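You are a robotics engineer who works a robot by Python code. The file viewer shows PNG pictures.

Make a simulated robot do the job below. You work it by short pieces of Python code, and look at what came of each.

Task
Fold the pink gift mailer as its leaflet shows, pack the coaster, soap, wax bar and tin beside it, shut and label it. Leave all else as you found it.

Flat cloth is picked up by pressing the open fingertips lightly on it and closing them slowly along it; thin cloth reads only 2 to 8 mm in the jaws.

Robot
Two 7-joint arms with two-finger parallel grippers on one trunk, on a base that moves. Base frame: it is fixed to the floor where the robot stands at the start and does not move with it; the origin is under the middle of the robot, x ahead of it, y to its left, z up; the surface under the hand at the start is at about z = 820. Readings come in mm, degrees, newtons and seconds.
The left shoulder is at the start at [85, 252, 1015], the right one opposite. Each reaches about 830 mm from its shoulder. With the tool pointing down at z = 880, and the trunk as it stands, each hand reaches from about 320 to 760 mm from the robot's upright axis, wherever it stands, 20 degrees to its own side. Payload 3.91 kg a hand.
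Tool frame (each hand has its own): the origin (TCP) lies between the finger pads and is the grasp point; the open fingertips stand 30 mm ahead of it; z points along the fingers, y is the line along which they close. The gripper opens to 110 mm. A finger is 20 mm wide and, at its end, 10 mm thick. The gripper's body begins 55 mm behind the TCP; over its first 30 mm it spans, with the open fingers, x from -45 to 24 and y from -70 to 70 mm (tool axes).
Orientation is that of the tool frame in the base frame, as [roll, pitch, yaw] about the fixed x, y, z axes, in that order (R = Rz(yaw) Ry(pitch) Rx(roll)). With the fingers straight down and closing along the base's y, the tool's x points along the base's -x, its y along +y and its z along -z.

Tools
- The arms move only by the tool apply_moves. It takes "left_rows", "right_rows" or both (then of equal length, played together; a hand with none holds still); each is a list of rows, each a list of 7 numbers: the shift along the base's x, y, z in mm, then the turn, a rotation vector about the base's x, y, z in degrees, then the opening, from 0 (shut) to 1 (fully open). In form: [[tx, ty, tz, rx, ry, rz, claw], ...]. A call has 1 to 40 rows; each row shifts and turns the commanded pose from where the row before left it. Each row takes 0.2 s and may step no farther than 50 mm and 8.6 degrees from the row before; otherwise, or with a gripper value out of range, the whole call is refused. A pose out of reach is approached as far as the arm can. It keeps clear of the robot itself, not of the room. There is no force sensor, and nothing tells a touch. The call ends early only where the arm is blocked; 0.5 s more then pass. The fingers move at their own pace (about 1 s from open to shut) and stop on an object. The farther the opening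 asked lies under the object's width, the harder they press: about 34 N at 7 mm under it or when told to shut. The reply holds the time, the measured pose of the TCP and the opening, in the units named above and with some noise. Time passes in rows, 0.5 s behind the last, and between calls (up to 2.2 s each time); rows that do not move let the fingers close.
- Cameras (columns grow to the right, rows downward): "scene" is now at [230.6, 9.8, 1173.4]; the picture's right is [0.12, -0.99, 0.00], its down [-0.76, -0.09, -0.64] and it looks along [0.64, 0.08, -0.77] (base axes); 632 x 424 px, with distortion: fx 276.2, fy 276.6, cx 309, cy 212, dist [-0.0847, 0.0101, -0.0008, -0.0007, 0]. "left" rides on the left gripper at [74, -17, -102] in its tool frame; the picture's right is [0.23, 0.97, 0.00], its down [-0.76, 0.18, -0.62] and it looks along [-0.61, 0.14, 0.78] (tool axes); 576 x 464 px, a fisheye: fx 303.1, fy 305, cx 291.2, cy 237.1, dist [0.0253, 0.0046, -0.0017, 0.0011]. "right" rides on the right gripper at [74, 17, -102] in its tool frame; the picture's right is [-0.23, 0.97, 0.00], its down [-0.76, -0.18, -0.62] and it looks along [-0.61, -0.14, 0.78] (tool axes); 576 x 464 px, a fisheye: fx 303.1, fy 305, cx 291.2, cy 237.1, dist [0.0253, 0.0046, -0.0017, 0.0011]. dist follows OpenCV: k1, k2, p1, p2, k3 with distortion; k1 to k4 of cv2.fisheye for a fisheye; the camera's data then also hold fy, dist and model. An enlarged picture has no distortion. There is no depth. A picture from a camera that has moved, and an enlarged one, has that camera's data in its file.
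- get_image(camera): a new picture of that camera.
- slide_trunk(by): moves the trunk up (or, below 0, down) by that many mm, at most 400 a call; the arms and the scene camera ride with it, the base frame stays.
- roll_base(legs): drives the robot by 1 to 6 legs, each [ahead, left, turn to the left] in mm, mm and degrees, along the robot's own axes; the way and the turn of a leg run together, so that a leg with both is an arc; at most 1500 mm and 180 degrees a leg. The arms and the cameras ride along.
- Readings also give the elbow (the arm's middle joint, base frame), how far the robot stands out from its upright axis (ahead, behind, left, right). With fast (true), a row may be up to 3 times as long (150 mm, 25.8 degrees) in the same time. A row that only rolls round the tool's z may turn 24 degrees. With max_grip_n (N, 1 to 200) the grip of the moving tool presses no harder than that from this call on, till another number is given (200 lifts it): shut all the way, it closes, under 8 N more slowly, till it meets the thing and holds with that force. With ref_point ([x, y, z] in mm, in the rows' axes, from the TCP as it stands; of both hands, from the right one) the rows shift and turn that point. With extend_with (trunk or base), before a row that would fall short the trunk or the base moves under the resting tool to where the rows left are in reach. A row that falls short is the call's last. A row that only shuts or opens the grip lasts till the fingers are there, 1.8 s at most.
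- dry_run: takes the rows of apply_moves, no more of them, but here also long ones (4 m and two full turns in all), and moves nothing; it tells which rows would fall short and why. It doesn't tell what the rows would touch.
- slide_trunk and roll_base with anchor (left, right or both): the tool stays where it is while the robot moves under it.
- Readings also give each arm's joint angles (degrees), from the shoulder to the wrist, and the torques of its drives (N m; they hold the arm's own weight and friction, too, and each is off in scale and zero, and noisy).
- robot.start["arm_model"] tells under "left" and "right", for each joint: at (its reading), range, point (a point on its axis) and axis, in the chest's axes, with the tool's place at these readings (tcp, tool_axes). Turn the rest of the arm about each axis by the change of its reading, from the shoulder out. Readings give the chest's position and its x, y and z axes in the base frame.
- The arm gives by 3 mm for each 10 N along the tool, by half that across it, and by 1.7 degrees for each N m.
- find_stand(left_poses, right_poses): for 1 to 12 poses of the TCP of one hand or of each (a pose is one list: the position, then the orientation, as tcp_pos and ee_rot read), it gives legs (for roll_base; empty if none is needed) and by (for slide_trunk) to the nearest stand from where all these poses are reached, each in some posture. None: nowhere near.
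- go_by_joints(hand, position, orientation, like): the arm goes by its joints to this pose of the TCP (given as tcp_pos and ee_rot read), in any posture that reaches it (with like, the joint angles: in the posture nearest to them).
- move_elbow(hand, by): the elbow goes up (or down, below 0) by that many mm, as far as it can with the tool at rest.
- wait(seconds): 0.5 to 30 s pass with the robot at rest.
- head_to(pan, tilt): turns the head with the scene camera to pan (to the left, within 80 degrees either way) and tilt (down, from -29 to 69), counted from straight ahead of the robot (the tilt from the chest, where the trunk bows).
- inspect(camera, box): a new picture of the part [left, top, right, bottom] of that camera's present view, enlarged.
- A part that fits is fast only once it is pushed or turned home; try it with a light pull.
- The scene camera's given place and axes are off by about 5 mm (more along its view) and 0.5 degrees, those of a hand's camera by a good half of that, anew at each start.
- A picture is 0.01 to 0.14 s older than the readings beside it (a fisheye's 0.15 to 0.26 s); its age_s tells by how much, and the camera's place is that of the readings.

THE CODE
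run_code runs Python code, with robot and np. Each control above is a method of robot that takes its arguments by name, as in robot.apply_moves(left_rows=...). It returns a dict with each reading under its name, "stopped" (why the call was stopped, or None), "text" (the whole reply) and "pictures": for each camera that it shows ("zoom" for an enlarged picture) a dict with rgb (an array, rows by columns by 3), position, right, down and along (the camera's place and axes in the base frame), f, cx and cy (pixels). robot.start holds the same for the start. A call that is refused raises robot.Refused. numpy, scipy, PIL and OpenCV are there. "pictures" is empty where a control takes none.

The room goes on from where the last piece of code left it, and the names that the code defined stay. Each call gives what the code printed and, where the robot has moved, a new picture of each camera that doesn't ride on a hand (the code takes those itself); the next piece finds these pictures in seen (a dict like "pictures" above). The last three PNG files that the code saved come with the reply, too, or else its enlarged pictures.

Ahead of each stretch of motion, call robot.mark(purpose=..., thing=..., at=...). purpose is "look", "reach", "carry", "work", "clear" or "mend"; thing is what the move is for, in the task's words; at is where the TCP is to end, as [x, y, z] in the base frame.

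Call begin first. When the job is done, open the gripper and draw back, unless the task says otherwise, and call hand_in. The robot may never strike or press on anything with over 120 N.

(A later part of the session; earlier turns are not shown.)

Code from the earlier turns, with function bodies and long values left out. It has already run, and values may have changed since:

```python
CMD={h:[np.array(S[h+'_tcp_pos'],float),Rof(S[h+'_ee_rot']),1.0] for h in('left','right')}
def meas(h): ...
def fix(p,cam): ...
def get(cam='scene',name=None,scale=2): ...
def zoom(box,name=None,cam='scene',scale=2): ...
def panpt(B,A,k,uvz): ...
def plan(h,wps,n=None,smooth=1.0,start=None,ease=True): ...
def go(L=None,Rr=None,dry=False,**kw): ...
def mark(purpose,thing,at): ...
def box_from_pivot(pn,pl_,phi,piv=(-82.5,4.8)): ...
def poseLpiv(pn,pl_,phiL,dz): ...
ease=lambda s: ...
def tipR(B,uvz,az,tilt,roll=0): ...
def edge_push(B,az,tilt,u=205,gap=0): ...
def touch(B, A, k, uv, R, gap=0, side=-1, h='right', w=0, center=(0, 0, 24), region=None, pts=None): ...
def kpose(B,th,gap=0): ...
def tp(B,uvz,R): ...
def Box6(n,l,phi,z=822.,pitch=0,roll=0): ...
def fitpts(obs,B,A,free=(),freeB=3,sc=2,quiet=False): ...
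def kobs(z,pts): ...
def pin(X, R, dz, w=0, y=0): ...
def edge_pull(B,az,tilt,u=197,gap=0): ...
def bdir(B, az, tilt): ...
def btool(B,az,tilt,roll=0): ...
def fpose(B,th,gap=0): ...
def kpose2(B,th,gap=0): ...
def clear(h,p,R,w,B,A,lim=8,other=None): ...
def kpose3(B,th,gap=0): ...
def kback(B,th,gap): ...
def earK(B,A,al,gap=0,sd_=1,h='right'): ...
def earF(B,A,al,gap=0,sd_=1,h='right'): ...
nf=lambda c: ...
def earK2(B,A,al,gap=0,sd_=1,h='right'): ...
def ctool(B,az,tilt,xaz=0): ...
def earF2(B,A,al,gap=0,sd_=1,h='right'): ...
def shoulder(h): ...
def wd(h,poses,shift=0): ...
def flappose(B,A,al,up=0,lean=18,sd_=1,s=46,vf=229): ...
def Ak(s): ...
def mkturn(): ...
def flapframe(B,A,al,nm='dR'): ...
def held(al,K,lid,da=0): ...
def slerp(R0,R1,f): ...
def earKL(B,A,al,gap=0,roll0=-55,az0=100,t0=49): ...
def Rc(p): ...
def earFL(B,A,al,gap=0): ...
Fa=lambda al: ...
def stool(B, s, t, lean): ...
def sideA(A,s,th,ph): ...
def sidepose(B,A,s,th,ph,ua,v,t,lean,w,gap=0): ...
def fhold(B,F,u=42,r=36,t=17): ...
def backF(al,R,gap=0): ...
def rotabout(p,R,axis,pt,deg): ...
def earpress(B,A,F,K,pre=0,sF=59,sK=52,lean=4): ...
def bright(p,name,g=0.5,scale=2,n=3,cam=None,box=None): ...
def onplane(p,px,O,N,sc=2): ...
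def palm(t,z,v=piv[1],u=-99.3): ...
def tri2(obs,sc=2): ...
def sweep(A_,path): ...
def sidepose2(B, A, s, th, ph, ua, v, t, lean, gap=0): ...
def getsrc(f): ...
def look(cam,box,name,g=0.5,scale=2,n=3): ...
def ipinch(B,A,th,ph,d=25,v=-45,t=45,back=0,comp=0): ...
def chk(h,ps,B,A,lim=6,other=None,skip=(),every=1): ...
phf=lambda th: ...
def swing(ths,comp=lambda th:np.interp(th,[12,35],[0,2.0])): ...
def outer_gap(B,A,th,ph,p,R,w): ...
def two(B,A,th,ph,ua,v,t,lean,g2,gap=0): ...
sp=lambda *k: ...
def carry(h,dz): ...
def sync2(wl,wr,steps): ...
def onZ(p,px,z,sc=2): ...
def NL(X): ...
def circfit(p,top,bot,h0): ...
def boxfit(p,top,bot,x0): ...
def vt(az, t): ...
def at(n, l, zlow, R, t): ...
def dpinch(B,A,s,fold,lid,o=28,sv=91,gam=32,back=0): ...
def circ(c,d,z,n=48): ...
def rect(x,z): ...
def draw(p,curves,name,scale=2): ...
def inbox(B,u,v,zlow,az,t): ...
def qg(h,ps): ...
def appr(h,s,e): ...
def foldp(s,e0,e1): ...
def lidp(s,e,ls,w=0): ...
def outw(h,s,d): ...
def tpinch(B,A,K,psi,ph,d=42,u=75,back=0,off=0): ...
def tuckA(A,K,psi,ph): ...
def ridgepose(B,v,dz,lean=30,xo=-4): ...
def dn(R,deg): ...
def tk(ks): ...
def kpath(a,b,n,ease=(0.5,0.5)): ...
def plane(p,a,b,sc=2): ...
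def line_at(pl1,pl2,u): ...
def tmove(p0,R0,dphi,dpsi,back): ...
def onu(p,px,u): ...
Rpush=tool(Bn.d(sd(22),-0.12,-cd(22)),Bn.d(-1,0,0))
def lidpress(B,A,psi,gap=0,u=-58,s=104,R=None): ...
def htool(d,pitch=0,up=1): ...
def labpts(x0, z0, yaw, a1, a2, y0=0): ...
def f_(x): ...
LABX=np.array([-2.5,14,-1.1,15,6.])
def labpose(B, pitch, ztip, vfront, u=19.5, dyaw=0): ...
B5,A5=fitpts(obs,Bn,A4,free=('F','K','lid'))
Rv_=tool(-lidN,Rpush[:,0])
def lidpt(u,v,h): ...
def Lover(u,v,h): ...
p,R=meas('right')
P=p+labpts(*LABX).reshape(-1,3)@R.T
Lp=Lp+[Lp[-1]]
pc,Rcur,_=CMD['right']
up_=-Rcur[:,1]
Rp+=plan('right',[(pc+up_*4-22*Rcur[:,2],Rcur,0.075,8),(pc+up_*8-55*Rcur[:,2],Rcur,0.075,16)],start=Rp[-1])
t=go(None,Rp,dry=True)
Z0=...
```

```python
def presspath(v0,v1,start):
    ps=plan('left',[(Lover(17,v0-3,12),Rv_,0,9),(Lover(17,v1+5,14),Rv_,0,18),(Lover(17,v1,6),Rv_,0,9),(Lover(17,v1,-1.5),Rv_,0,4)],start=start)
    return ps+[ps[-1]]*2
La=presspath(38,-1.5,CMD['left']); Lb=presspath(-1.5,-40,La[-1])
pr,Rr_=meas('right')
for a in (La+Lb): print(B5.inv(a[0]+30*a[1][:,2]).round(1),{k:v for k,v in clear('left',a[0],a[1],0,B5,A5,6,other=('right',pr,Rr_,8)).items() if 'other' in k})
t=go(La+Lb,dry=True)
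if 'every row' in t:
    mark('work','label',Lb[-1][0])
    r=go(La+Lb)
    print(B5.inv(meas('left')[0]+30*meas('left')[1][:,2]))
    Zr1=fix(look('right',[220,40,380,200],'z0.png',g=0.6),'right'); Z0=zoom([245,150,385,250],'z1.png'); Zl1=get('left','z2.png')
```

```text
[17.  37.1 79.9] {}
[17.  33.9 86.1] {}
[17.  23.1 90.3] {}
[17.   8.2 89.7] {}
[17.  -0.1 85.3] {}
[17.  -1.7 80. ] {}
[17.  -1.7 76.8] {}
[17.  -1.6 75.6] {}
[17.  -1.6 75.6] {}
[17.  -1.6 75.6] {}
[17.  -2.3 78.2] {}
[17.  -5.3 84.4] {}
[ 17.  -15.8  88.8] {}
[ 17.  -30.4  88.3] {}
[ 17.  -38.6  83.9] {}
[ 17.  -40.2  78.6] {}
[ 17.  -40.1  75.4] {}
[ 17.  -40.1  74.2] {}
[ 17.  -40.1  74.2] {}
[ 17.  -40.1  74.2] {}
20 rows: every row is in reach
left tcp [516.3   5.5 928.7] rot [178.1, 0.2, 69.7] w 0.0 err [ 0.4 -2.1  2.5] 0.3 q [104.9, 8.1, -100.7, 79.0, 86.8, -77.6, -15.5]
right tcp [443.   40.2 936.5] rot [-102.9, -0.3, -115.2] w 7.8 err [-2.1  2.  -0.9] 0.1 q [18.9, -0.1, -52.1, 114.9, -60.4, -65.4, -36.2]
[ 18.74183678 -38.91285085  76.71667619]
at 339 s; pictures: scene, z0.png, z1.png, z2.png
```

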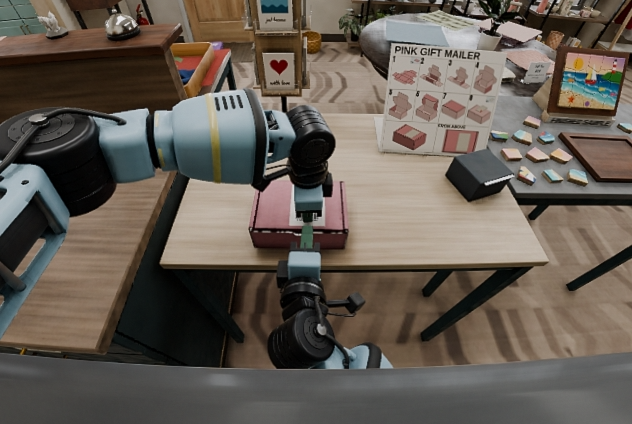

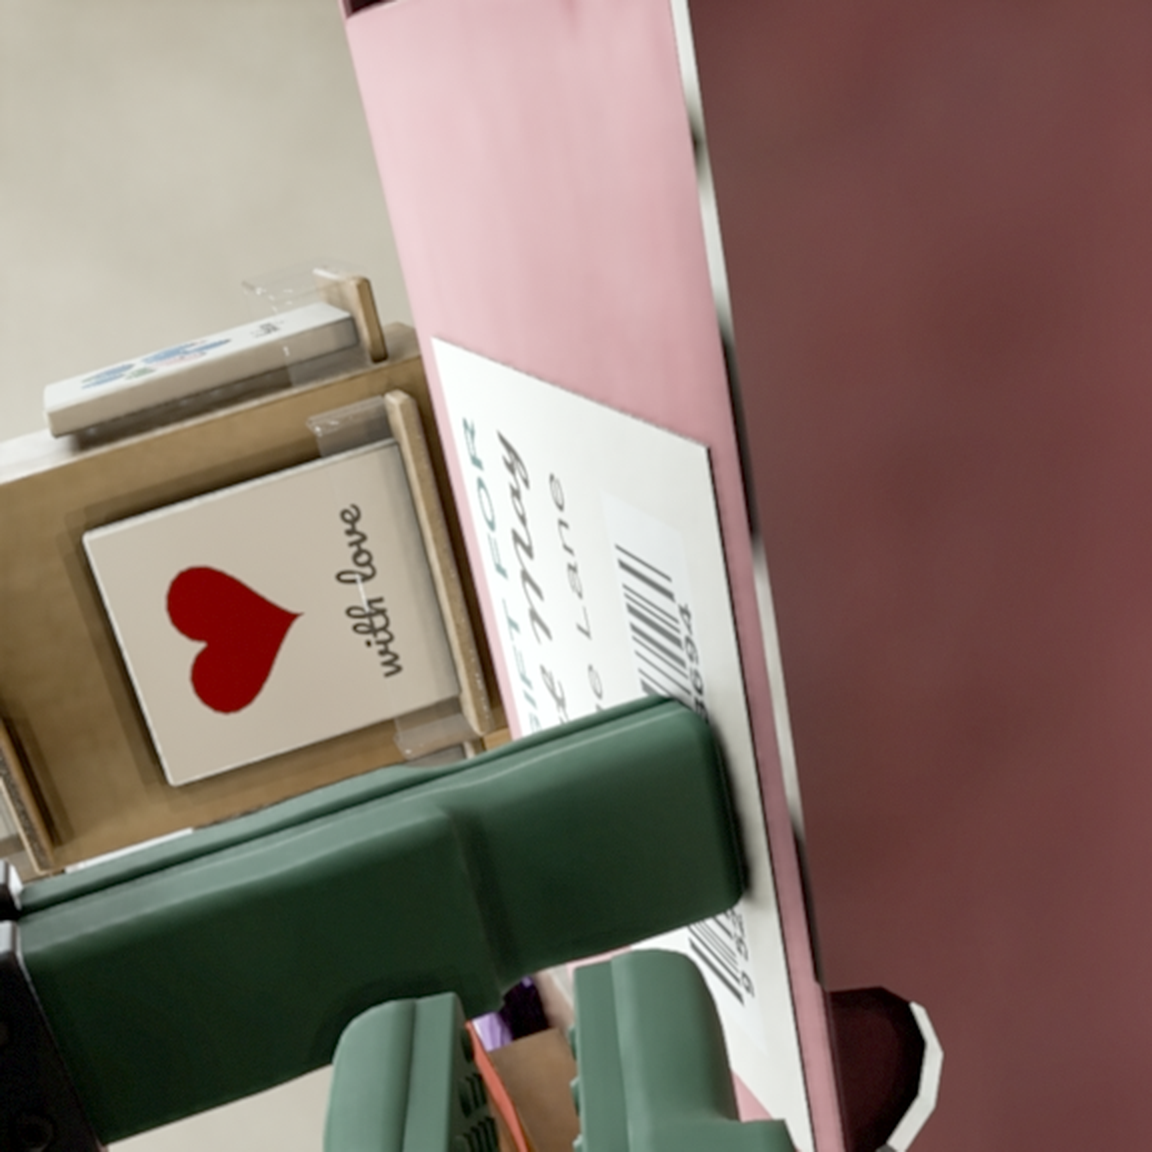

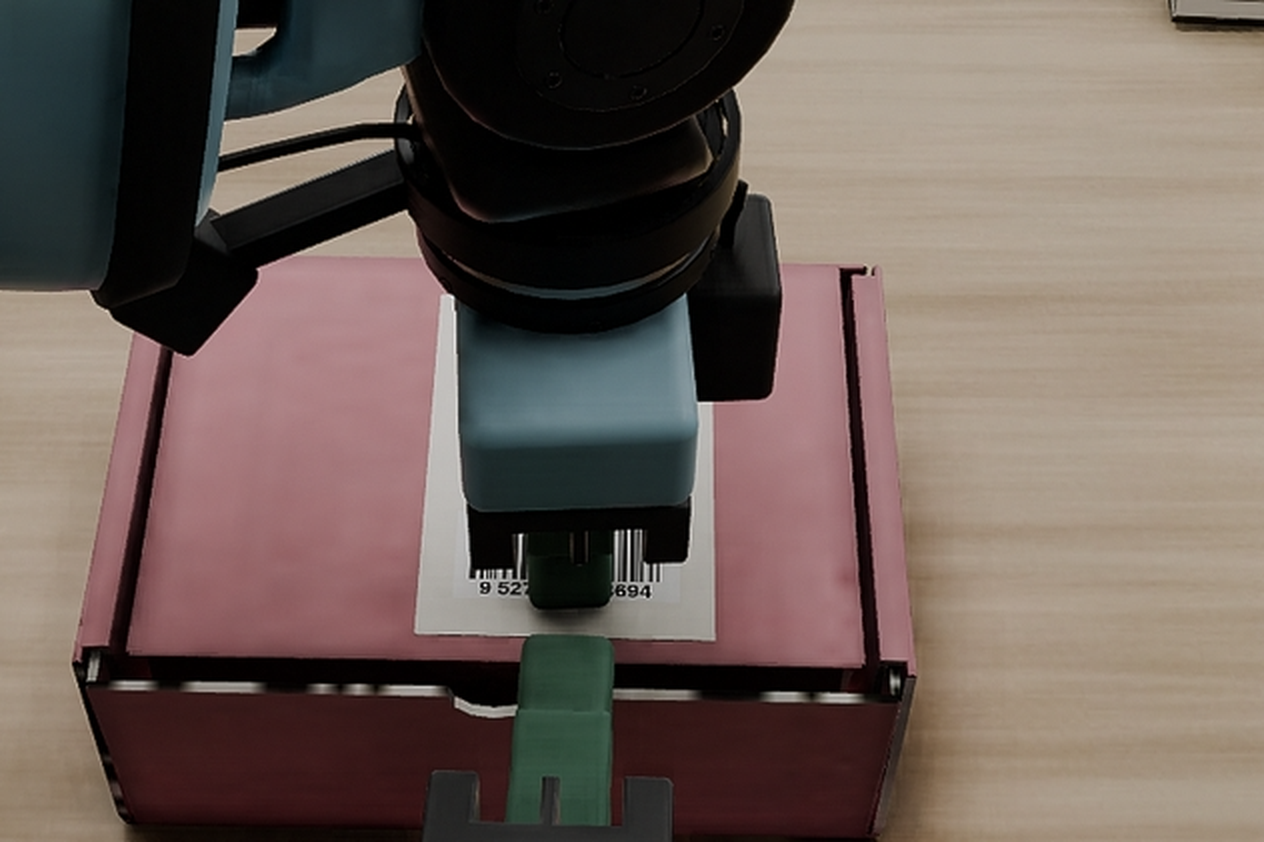

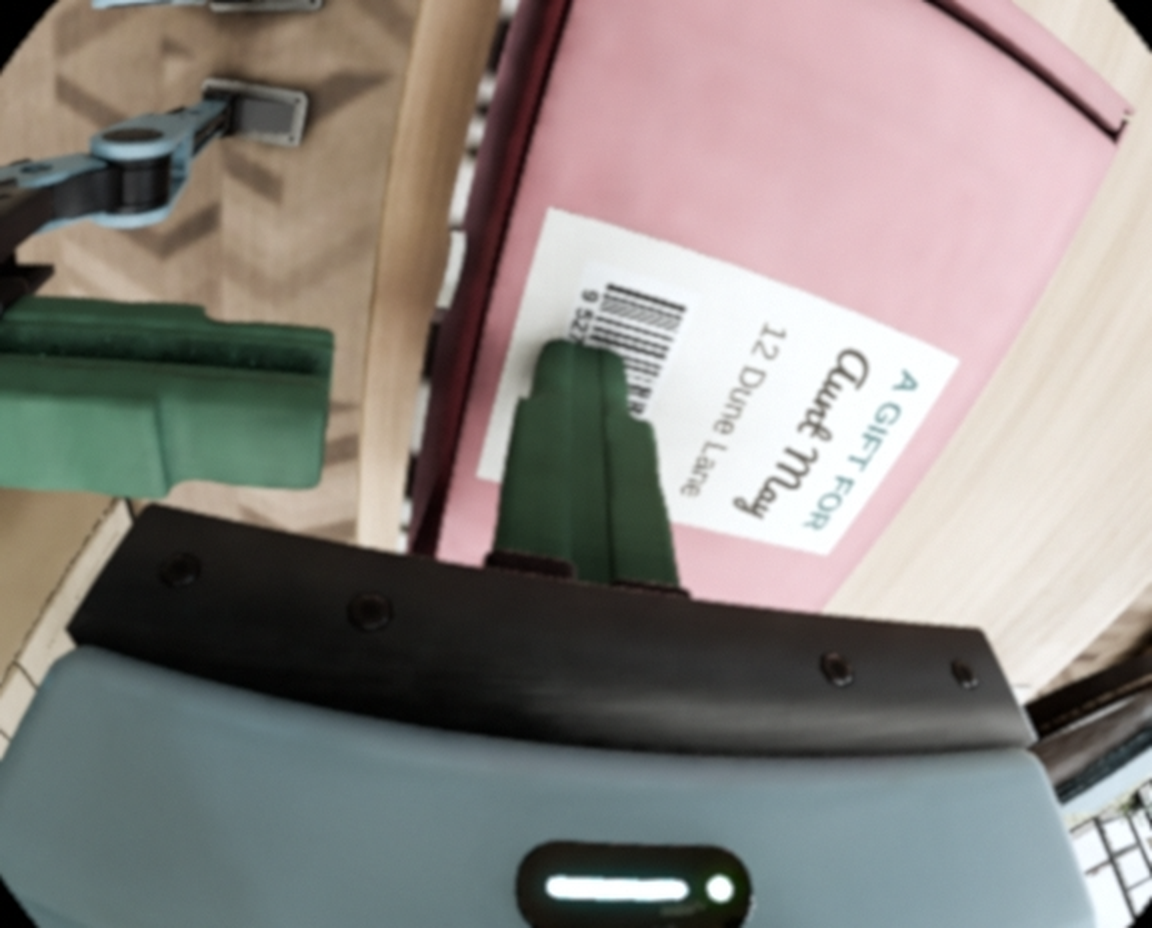

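```python
pE=B5.p((-150,-20,205))
Lp=qg('left',plan('left',[(Lover(17,-40,14),Rv_,0,10),(Lover(-15,-36,55),Rv_,0.1,25),(pE,Rpush,1.0,35)],smooth=1.3))
chk('left',Lp,B5,A5,lim=12,other=('right',*meas('right'),8))
t=go(Lp,dry=True)
if 'every row' in t:
    mark('clear','label',pE)
    r=go(Lp)
    Zr1=fix(look('right',[220,40,380,200],'z0.png',g=0.6),'right'); Z0=zoom([245,160,355,255],'z1.png'); Zl1=get('left','z2.png')
```

```text
0 tip [ 17. -40.  76.] w 0 {'f+:lid': 0.9, 'f-:lid': 0.9}
1 tip [ 16. -40.  83.] w 0 {'f+:lid': 7.0, 'f-:lid': 7.0}
2 tip [ 11. -40.  95.] w 0 {}
3 tip [ -0. -39. 111.] w 6 {}
4 tip [-18. -38. 127.] w 16 {}
5 tip [-40. -35. 140.] w 31 {}
6 tip [-66. -32. 149.] w 52 {}
7 tip [-92. -29. 159.] w 73 {}
8 tip [-117.  -26.  169.] w 92 {}
9 tip [-133.  -24.  175.] w 105 {}
10 tip [-139.  -24.  177.] w 110 {}
11 rows: every row is in reach
left tcp [ 603.7  149.9 1024.9] rot [-172.0, 21.5, 68.6] w 110.1 err [ 0.3 -1.4 -2.1] 0.2 q [106.5, 38.3, -87.1, 85.5, 108.6, -80.7, -44.1]
right tcp [443.7  37.9 936.7] rot [-102.9, -0.3, -115.2] w 7.8 err [-1.4 -0.3 -0.7] 0.1 q [19.2, -0.2, -52.1, 115.4, -60.4, -65.5, -36.7]
at 342 s; pictures: scene, z0.png, z1.png, z2.png
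```

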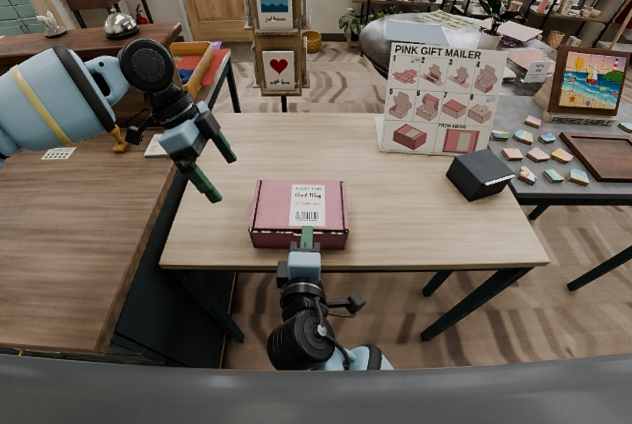

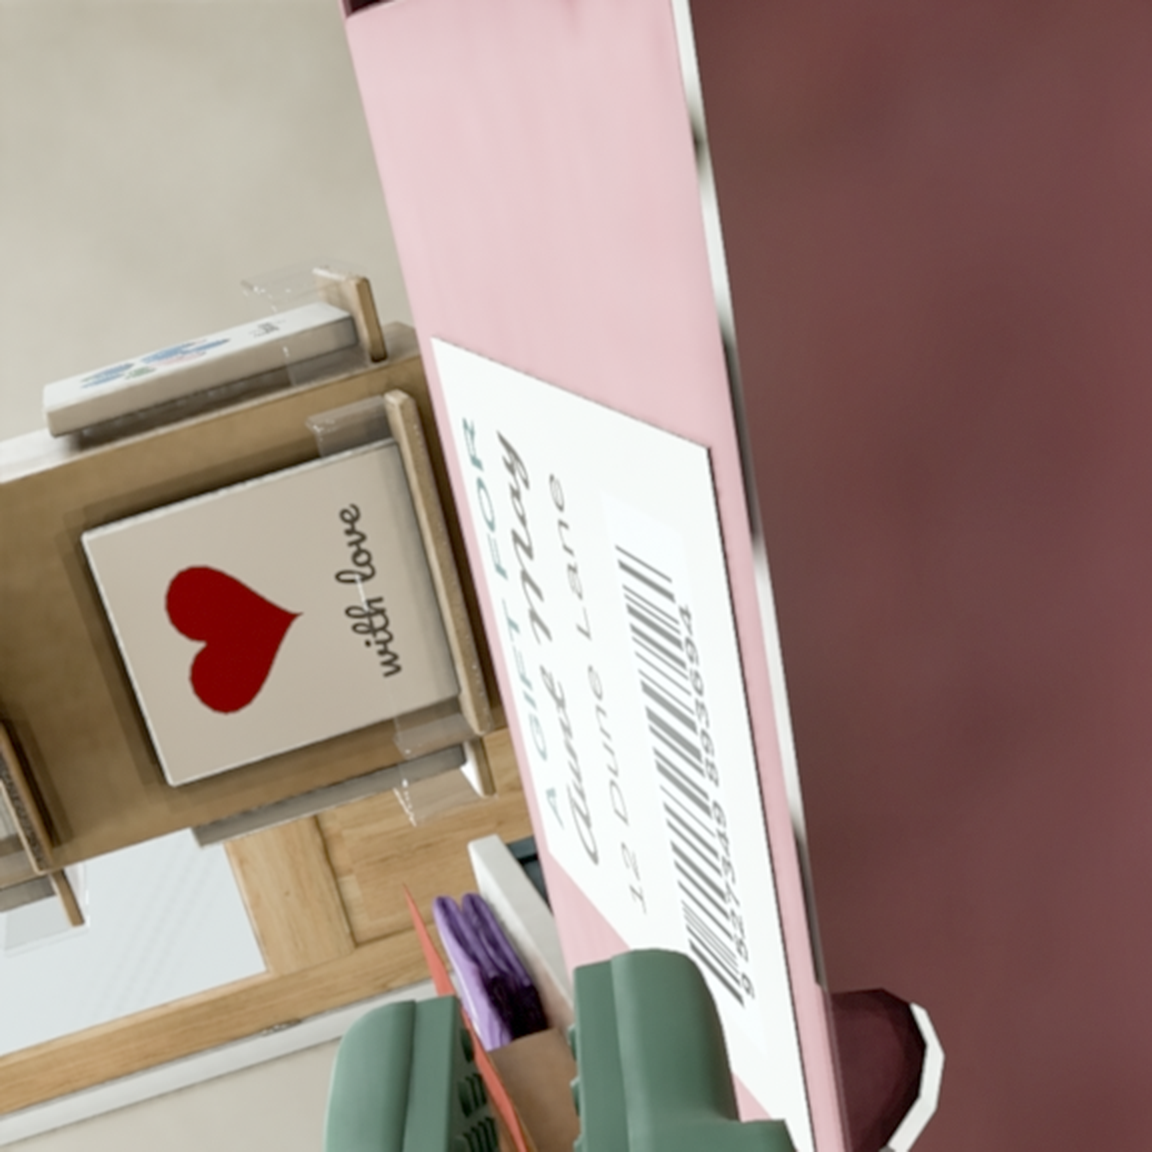

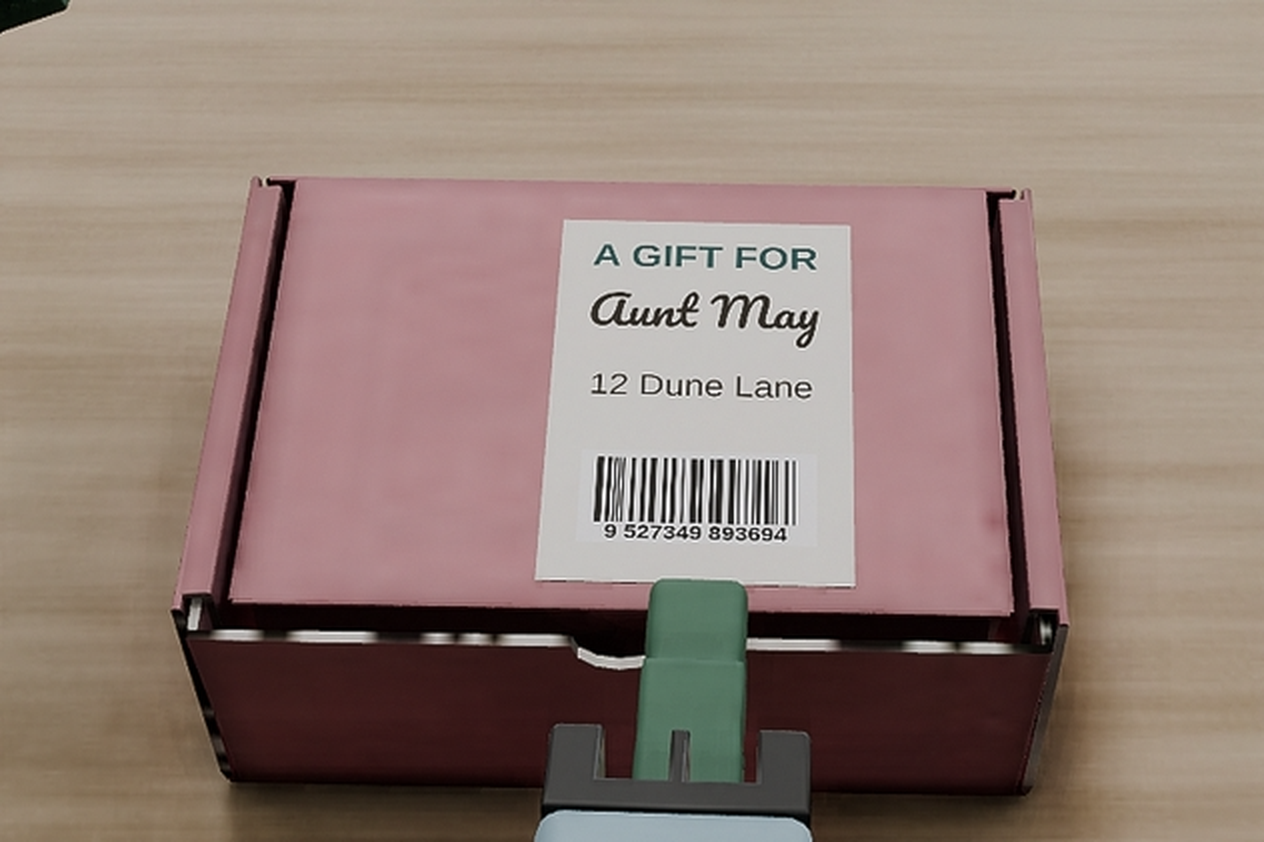

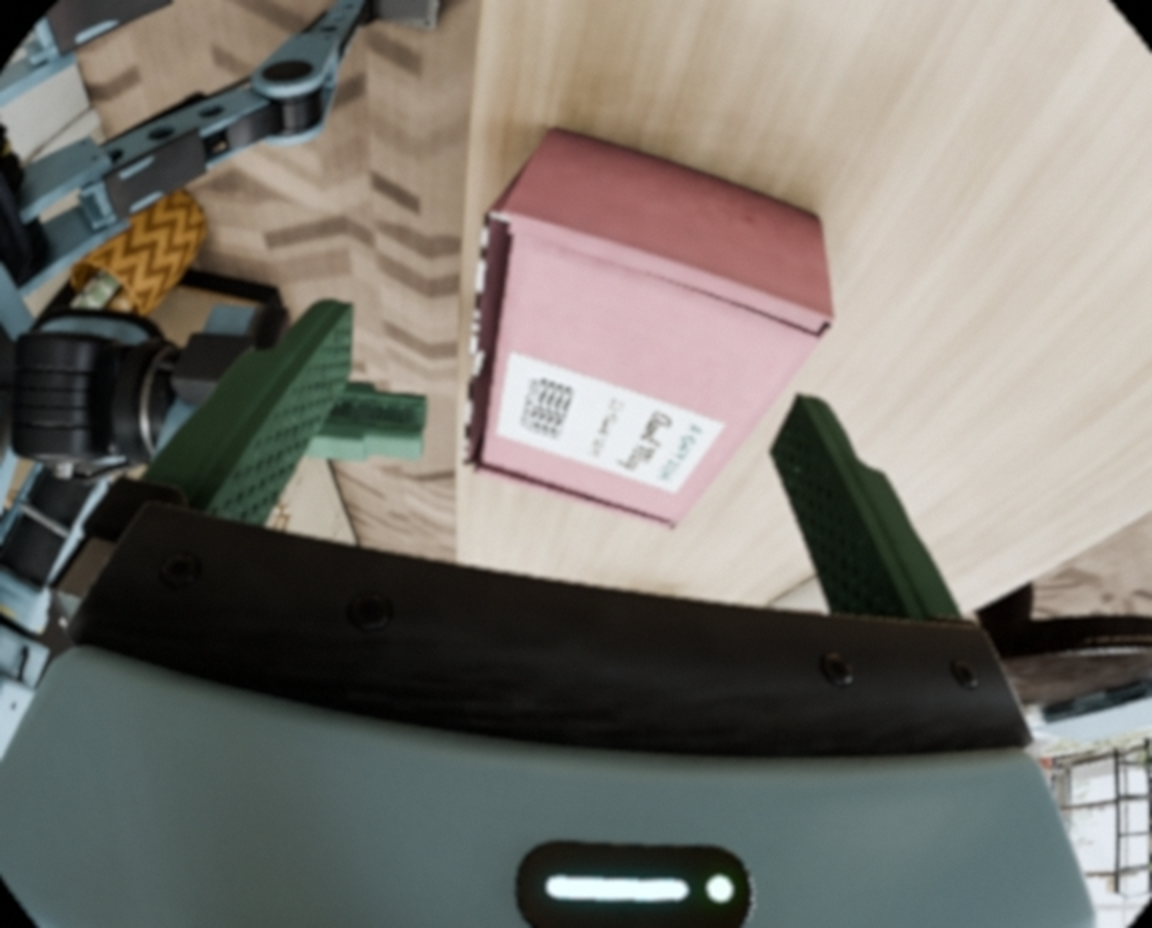

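```python
Za=fix(look('scene',[243,215,278,250],'z0.png',g=0.55),'scene')
Zb=fix(look('scene',[322,216,357,251],'z1.png',g=0.55),'scene')
Zc=fix(look('left',[225,55,425,275],'z2.png',g=0.8),'left')
```

```text
at 342 s; pictures: z0.png, z1.png, z2.png
```

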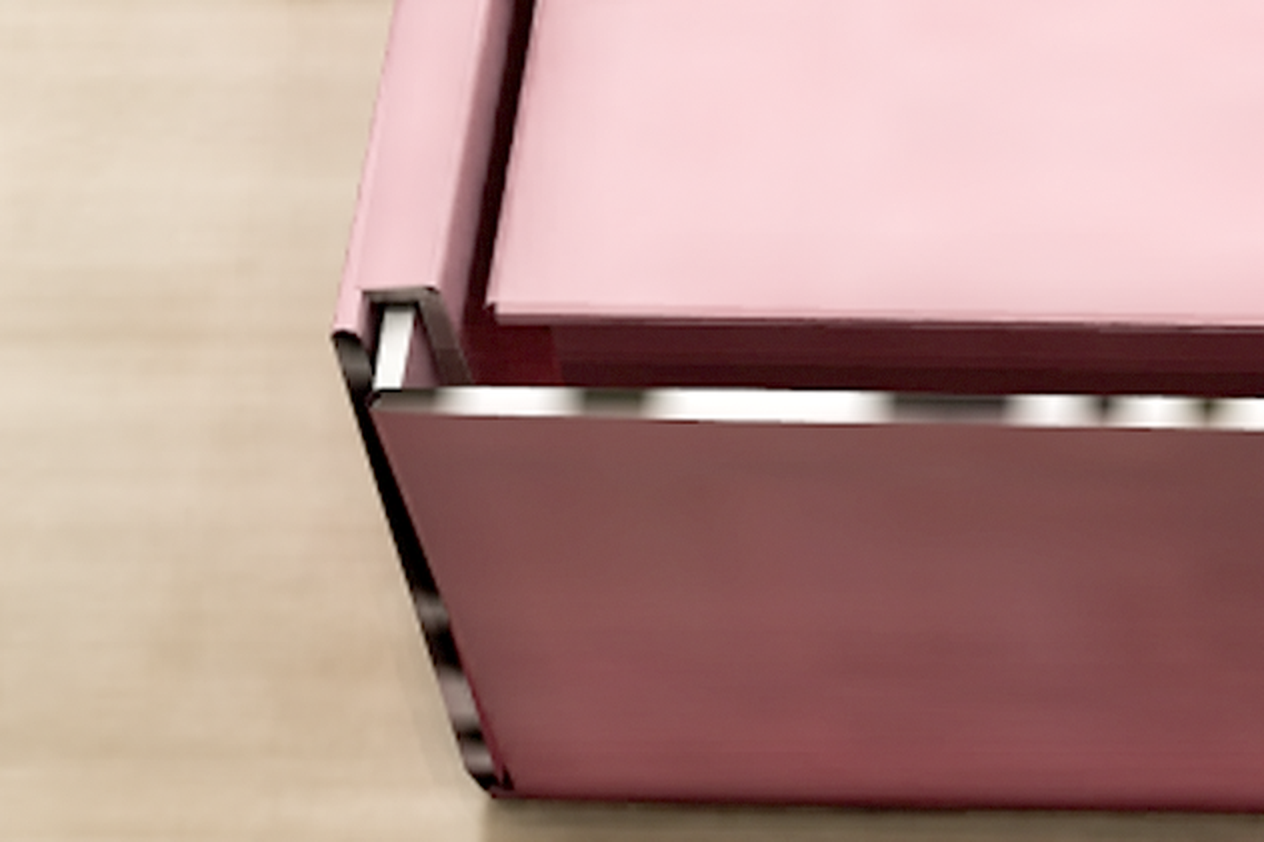

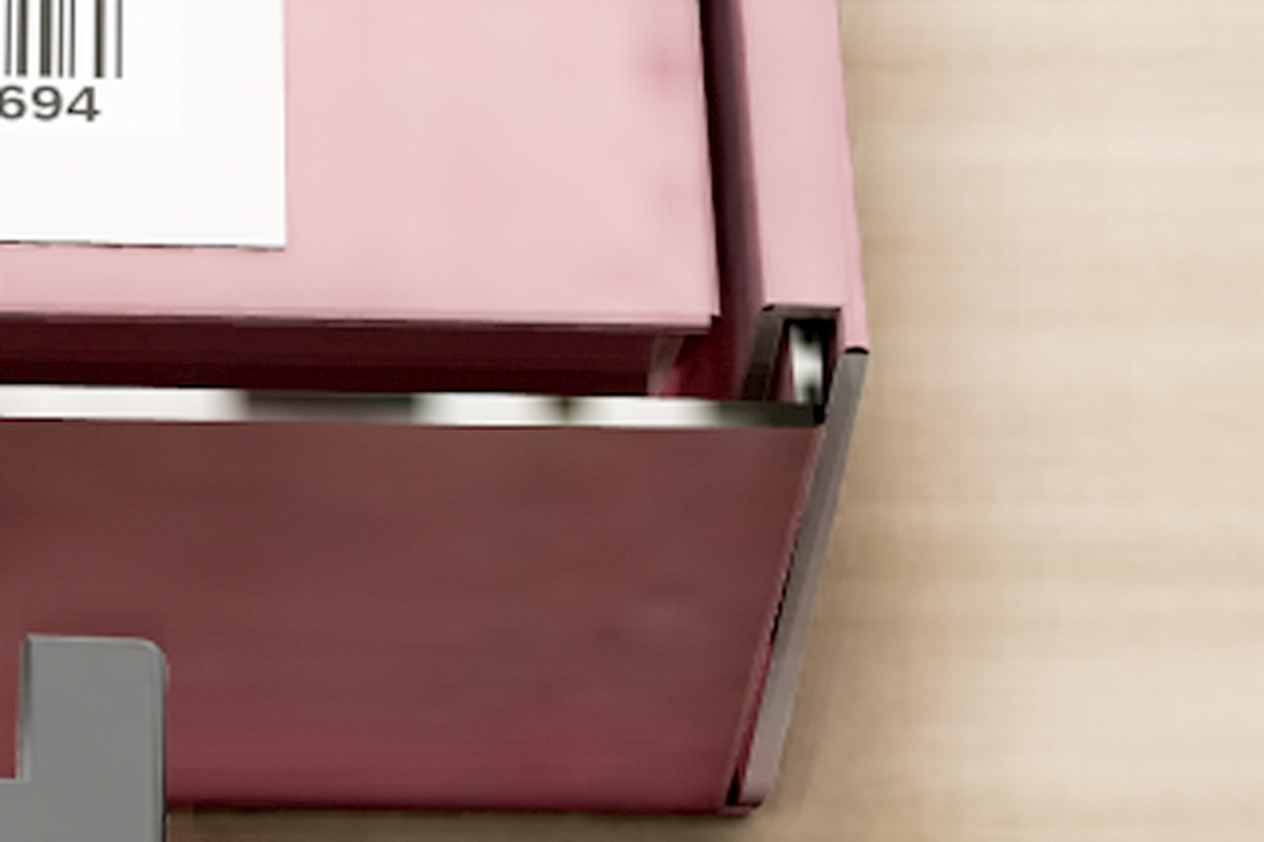

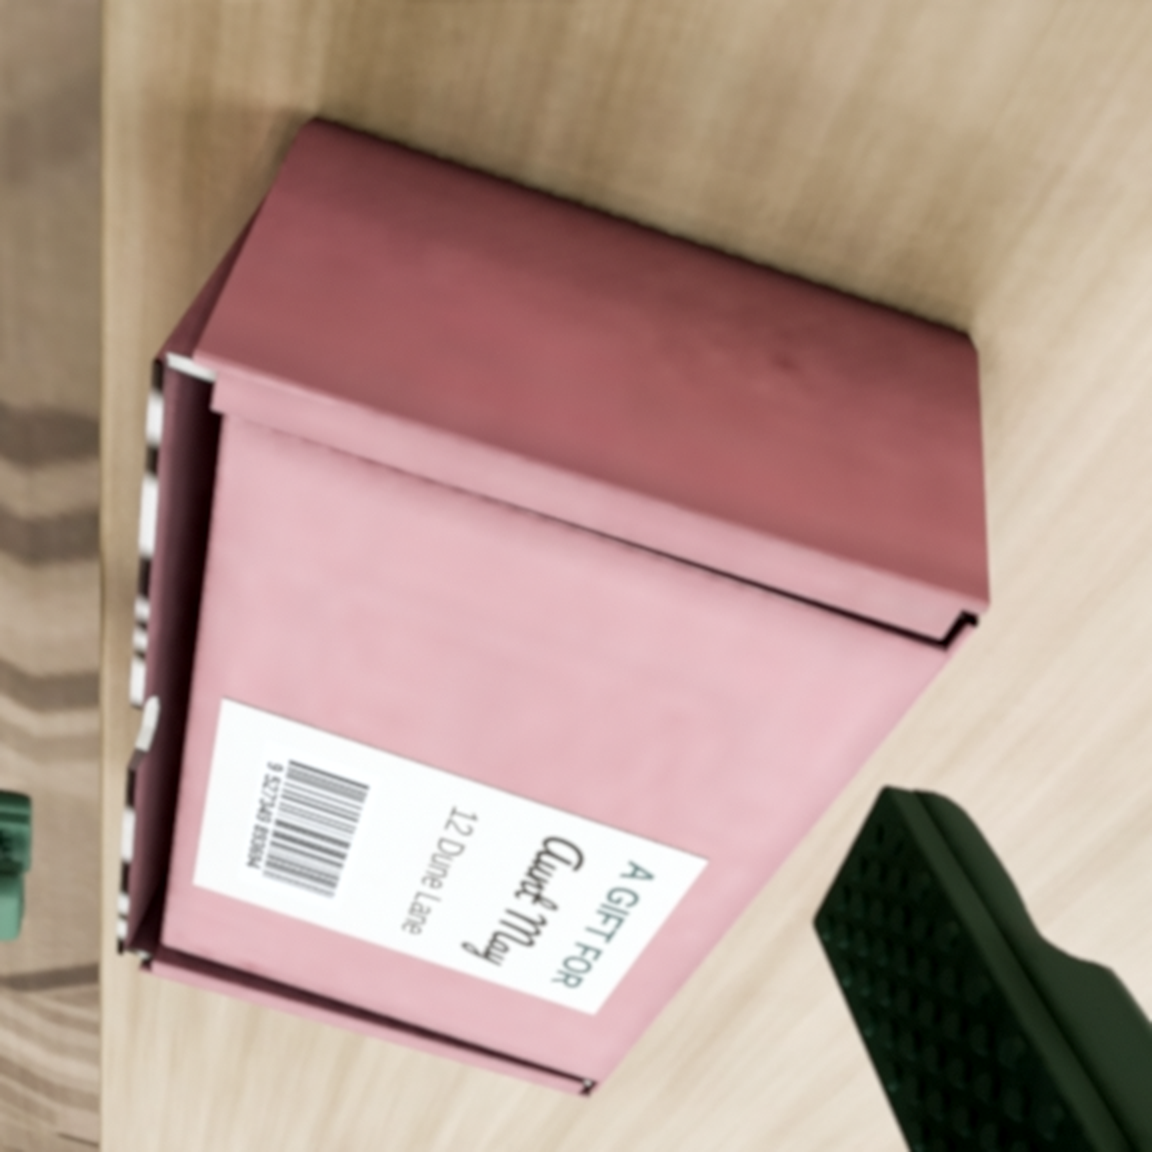

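```python
pc,Rcur,gc=CMD['right']
cF=np.array([0,-(gc*110/2+9),30.])
def Fpose(v,z=72,u=24): return B5.p((u,v,z))-Rcur@cF
print(B5.inv(pc+Rcur@cF).round(1), B5.inv(panpt(B5,dict(A5,F=90),'F',(24,-142,-1.8))).round(1), B5.inv(panpt(B5,A5,'F',(24,-142,-1.8))).round(1))
Rp=plan('right',[(Fpose(-86,76),Rcur,gc,18),(Fpose(-78,72),Rcur,gc,6),(Fpose(-66.5,72),Rcur,gc,3.5)])
chk('right',Rp,B5,A5,lim=8)
t=go(None,Rp,dry=True)
if 'every row' in t:
    mark('work','front wall of the mailer',Rp[-1][0])
    r=go(None,Rp)
    print(B5.inv(meas('right')[0]+meas('right')[1]@cF).round(1))
    Z0=zoom([245,160,355,255],'z1.png'); Zc=fix(look('left',[205,55,425,275],'z2.png',g=0.8),'left')
```

```text
[ 18.6 -86.1 121.5] [ 24.  -69.9  72.1] [ 24.  -77.1  71.7]
0 tip [ 19. -89. 104.] w 8 {}
1 tip [ 21. -89.  92.] w 8 {}
2 tip [ 22. -89.  76.] w 8 {}
3 tip [ 24. -87.  65.] w 8 {'f-:F': 6.1}
4 tip [ 24. -83.  60.] w 8 {'f-:F': 2.4}
5 tip [ 24. -79.  59.] w 8 {'f+:F': 4.4, 'f-:F': 0.0}
6 tip [ 24. -76.  59.] w 8 {'f+:F': 1.2, 'f-:F': 0.0, 'f-:lid': 7.8, 'f-:tuck': 6.9}
7 tip [ 24. -73.  59.] w 8 {'f+:F': 0.0, 'f+:tuck': 7.2, 'f-:F': 0.0, 'f-:lid': 4.6, 'f-:tuck': 3.7}
8 tip [ 24. -70.  59.] w 8 {'f+:F': 0.0, 'f+:tuck': 4.8, 'f-:F': 0.0, 'f-:lid': 2.3, 'f-:tuck': 1.3}
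9 tip [ 24. -69.  59.] w 8 {'f+:F': 0.0, 'f+:tuck': 3.9, 'f-:F': 0.0, 'f-:lid': 1.4, 'f-:tuck': 0.4}
10 rows: every row is in reach
left tcp [ 603.4  149.6 1024.8] rot [-171.9, 21.5, 68.7] w 110.1 err [-0.  -1.7 -2.2] 0.2 q [106.6, 38.3, -87.2, 85.5, 108.5, -80.7, -44.0]
right tcp [458.7  25.1 887.6] rot [-102.9, -0.3, -115.2] w 7.8 err [-2.  -0.1 -0.4] 0.1 q [19.8, 1.6, -50.1, 107.1, -62.0, -59.9, -28.2]
[ 24.9 -68.3  71.7]
at 344 s; pictures: scene, z1.png, z2.png
```

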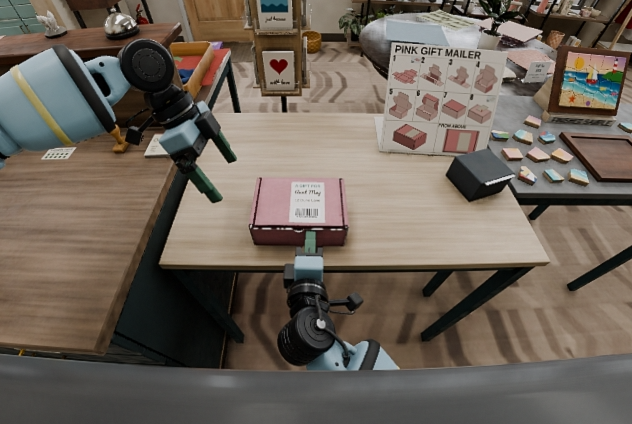

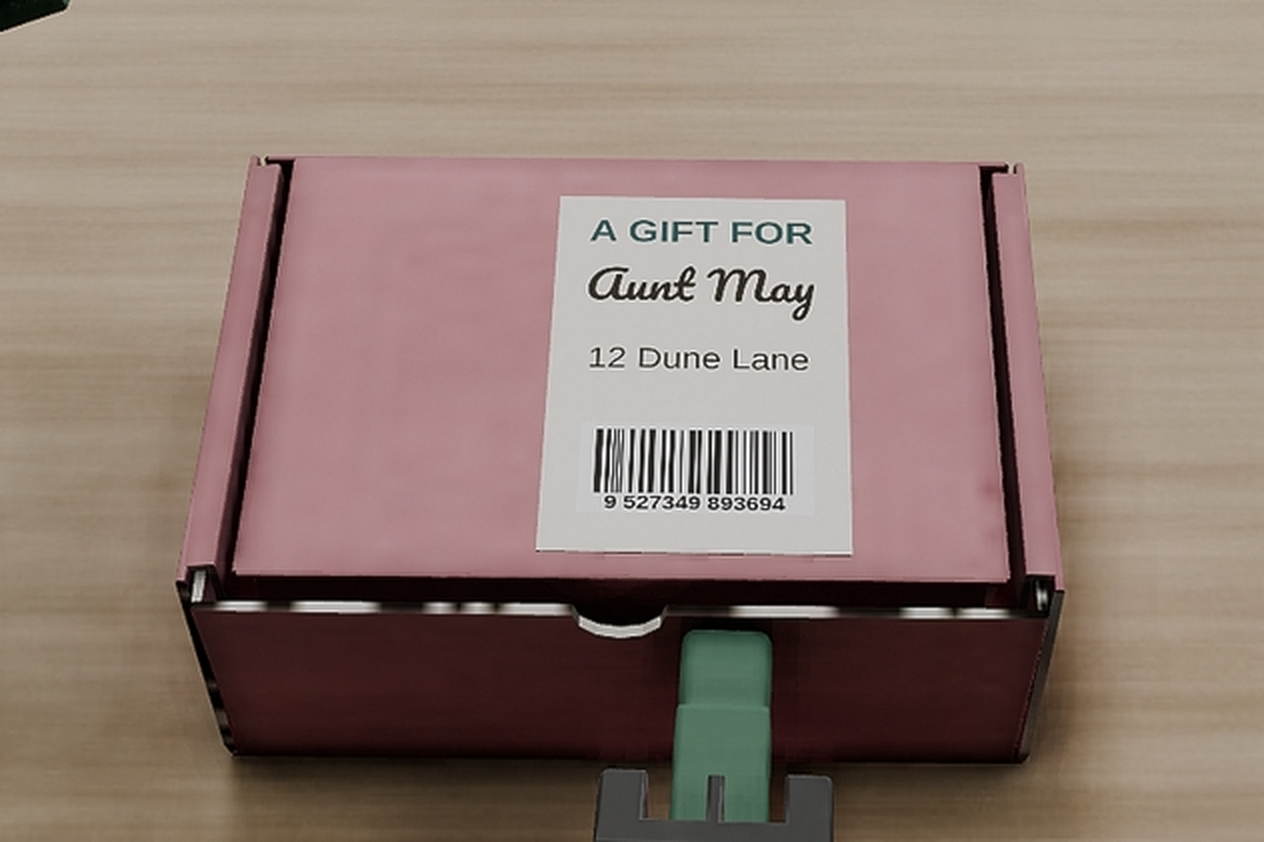

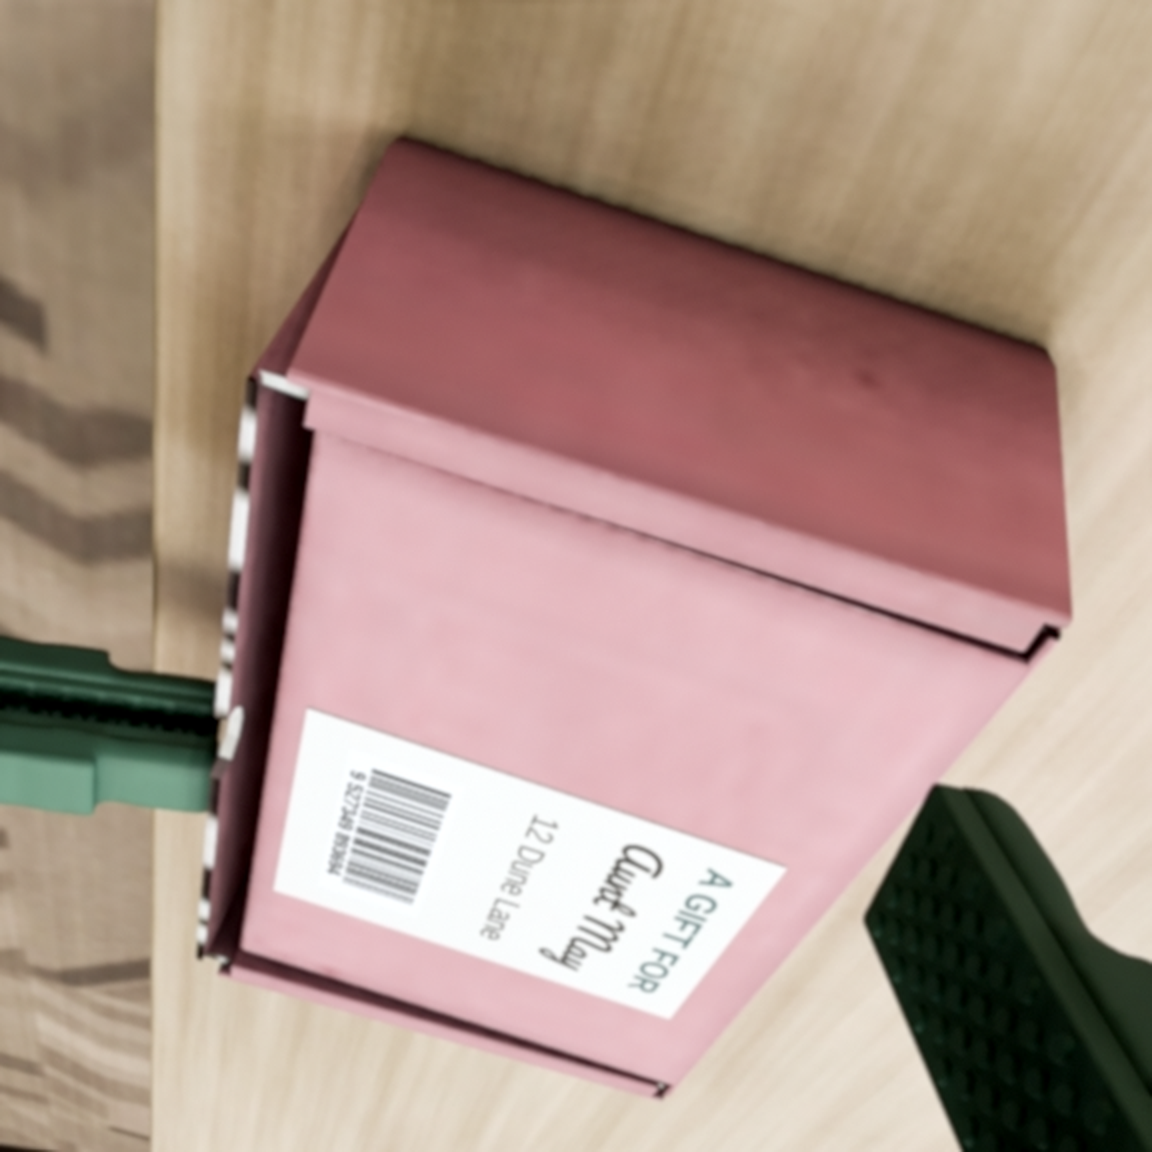

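```python
obs=kobs(Z0,[('base',(-104.5,-70.5,-1.5),(232,755)),('base',(104.5,-70.5,-1.5),(1026,762)),('F',(-101,-148,-0.9),(192,606)),('F',(101,-148,-0.9),(1047,614)),
('lid',(-93,283.5,-0.9),(233,574)),('lid',(93,283.5,-0.9),(1009,580)),('lid',(93,148.5,-0.9),(979,165)),('lid',(-93,148.5,-0.9),(296,158)),('K',(101,148,-0.9),(1006,165)),('oR',(183,70.5,-0.9),(1020,166)),('oR',(183,-70.5,-0.9),(1059,589)),('oL',(-183,-70.5,-0.9),(181,580))])
B6,A6=fitpts(obs,B5,A5,free=('F','K','lid'))
B5o,A5o=B5,A5; B5,A5=B6,A6
print('R contact',B5.inv(meas('right')[0]+meas('right')[1]@cF).round(1),'cmd',B5.inv(CMD['right'][0]+CMD['right'][1]@cF).round(1),'wall',B5.inv(panpt(B5,A5,'F',(24,-142,-1.8))).round(1))
Lp=qg('left',plan('left',[(Lover(-20,28,50),slerp(Rpush,Rv_,0.85),0.05,35),(Lover(20,38,14),Rv_,0,20),(Lover(21,38,5),Rv_,0,8),(Lover(21,38,-1.5),Rv_,0,4)],smooth=1.1))
chk('left',Lp,B5,A5,lim=12,other=('right',*meas('right'),8)); print(wd('left',Lp))
t=go(Lp,dry=True)
```

```text
Box(523.2,223.4,0.82,822.0) pitch 0.0 roll 0.0 {'K': 89.4, 'lid': 92.6, 'F': 84.3, 'eFL': 89.1, 'eFR': 89.1, 'eKR': 89.1, 'eKL': 89.1, 'dR': 89.0, 'dL': 88.5, 'oL': 90.0, 'rL': 83.0, 'iL': 97.0, 'oR': 90.0, 'rR': 90.0, 'iR': 90.0, 'tuck': 86.0} res [0.8 0.8 0.8 0.7 0.3 0.6 0.5 0.5 1.  1.5 0.5 0.5]
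R contact [ 25.  -77.6  71.7] cmd [ 24.1 -75.8  72. ] wall [ 24.  -77.2  71.6]
0 tip [-132.  -28.  175.] w 104 {}
1 tip [-116.  -21.  168.] w 90 {}
2 tip [-92. -10. 158.] w 70 {}
3 tip [-68.   2. 148.] w 49 {}
4 tip [-44.  13. 139.] w 28 {}
5 tip [-23.  22. 128.] w 12 {}
6 tip [ -7.  29. 117.] w 4 {}
7 tip [  7.  33. 105.] w 0 {}
8 tip [16. 36. 94.] w 0 {}
9 tip [21. 37. 86.] w 0 {'f+:lid': 7.5, 'f-:lid': 7.5}
10 tip [21. 37. 81.] w 0 {'f+:lid': 2.3, 'f-:lid': 2.3}
11 tip [21. 37. 78.] w 0 {'f+:lid': 0.0, 'f-:lid': 0.0}
12 tip [21. 38. 77.] w 0 {'f+:lid': 0.0, 'f-:lid': 0.0}
[512, 518, 528, 541, 556, 571, 584, 594, 602, 606, 607, 608, 608]
13 rows: every row is in reach
at 344 s; pictures: scene
```

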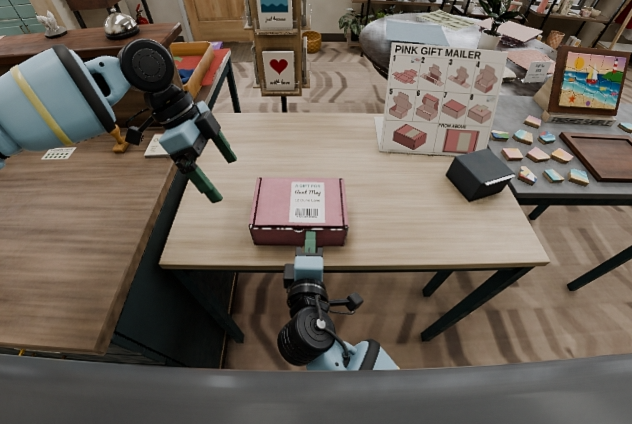

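```python
Lp=qg('left',plan('left',[(Lover(-55,25,45),slerp(Rpush,Rv_,0.85),0.05,35),(Lover(-36,38,13),Rv_,0,18),(Lover(-36,38,5),Rv_,0,8),(Lover(-36,38,-2.2),Rv_,0,4)],smooth=1.1))
pc,Rcur,gc=CMD['right']; Bv=B5.R[:,1]
Rp=[tuple(CMD['right'])]*len(Lp)+plan('right',[(pc+8.5*Bv,Rcur,gc,2.5)])
chk('left',Lp,B5,A5,lim=8,other=('right',*meas('right'),8),every=2)
t=go(Lp,Rp,dry=True)
if 'every row' in t:
    mark('work','front wall of the mailer',Rp[-1][0])
    r=go(Lp,Rp)
    print(B5.inv(meas('right')[0]+meas('right')[1]@cF).round(1))
    Z0=zoom([245,160,355,255],'z1.png'); Zc=get('left','z2.png')
```

```text
0 tip [-134.  -28.  174.] w 104 {}
2 tip [-104.  -10.  155.] w 67 {}
4 tip [-69.  13. 133.] w 25 {}
6 tip [-45.  30. 107.] w 0 {}
8 tip [-36.  37.  86.] w 0 {'f+:lid': 7.2, 'f-:lid': 7.1}
10 tip [-36.  38.  77.] w 0 {'f+:lid': 0.0, 'f-:lid': 0.0}
11 tip [-36.  38.  76.] w 0 {'f+:lid': 0.3, 'f-:lid': 0.3}
18 rows: every row is in reach
left tcp [617.6  20.  931.1] rot [177.8, 0.0, 69.3] w 0.0 err [ 0.8 -1.6  2.8] 0.2 q [105.2, 7.0, -100.7, 58.4, 91.1, -77.4, -35.7]
right tcp [466.   22.9 887. ] rot [-102.8, -0.3, -115.1] w 7.8 err [-2.5  1.1 -1. ] 0.2 q [20.6, 1.3, -49.6, 105.9, -61.5, -59.3, -28.0]
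[ 24.  -70.   71.2]
at 348 s; pictures: scene, z1.png, z2.png
```

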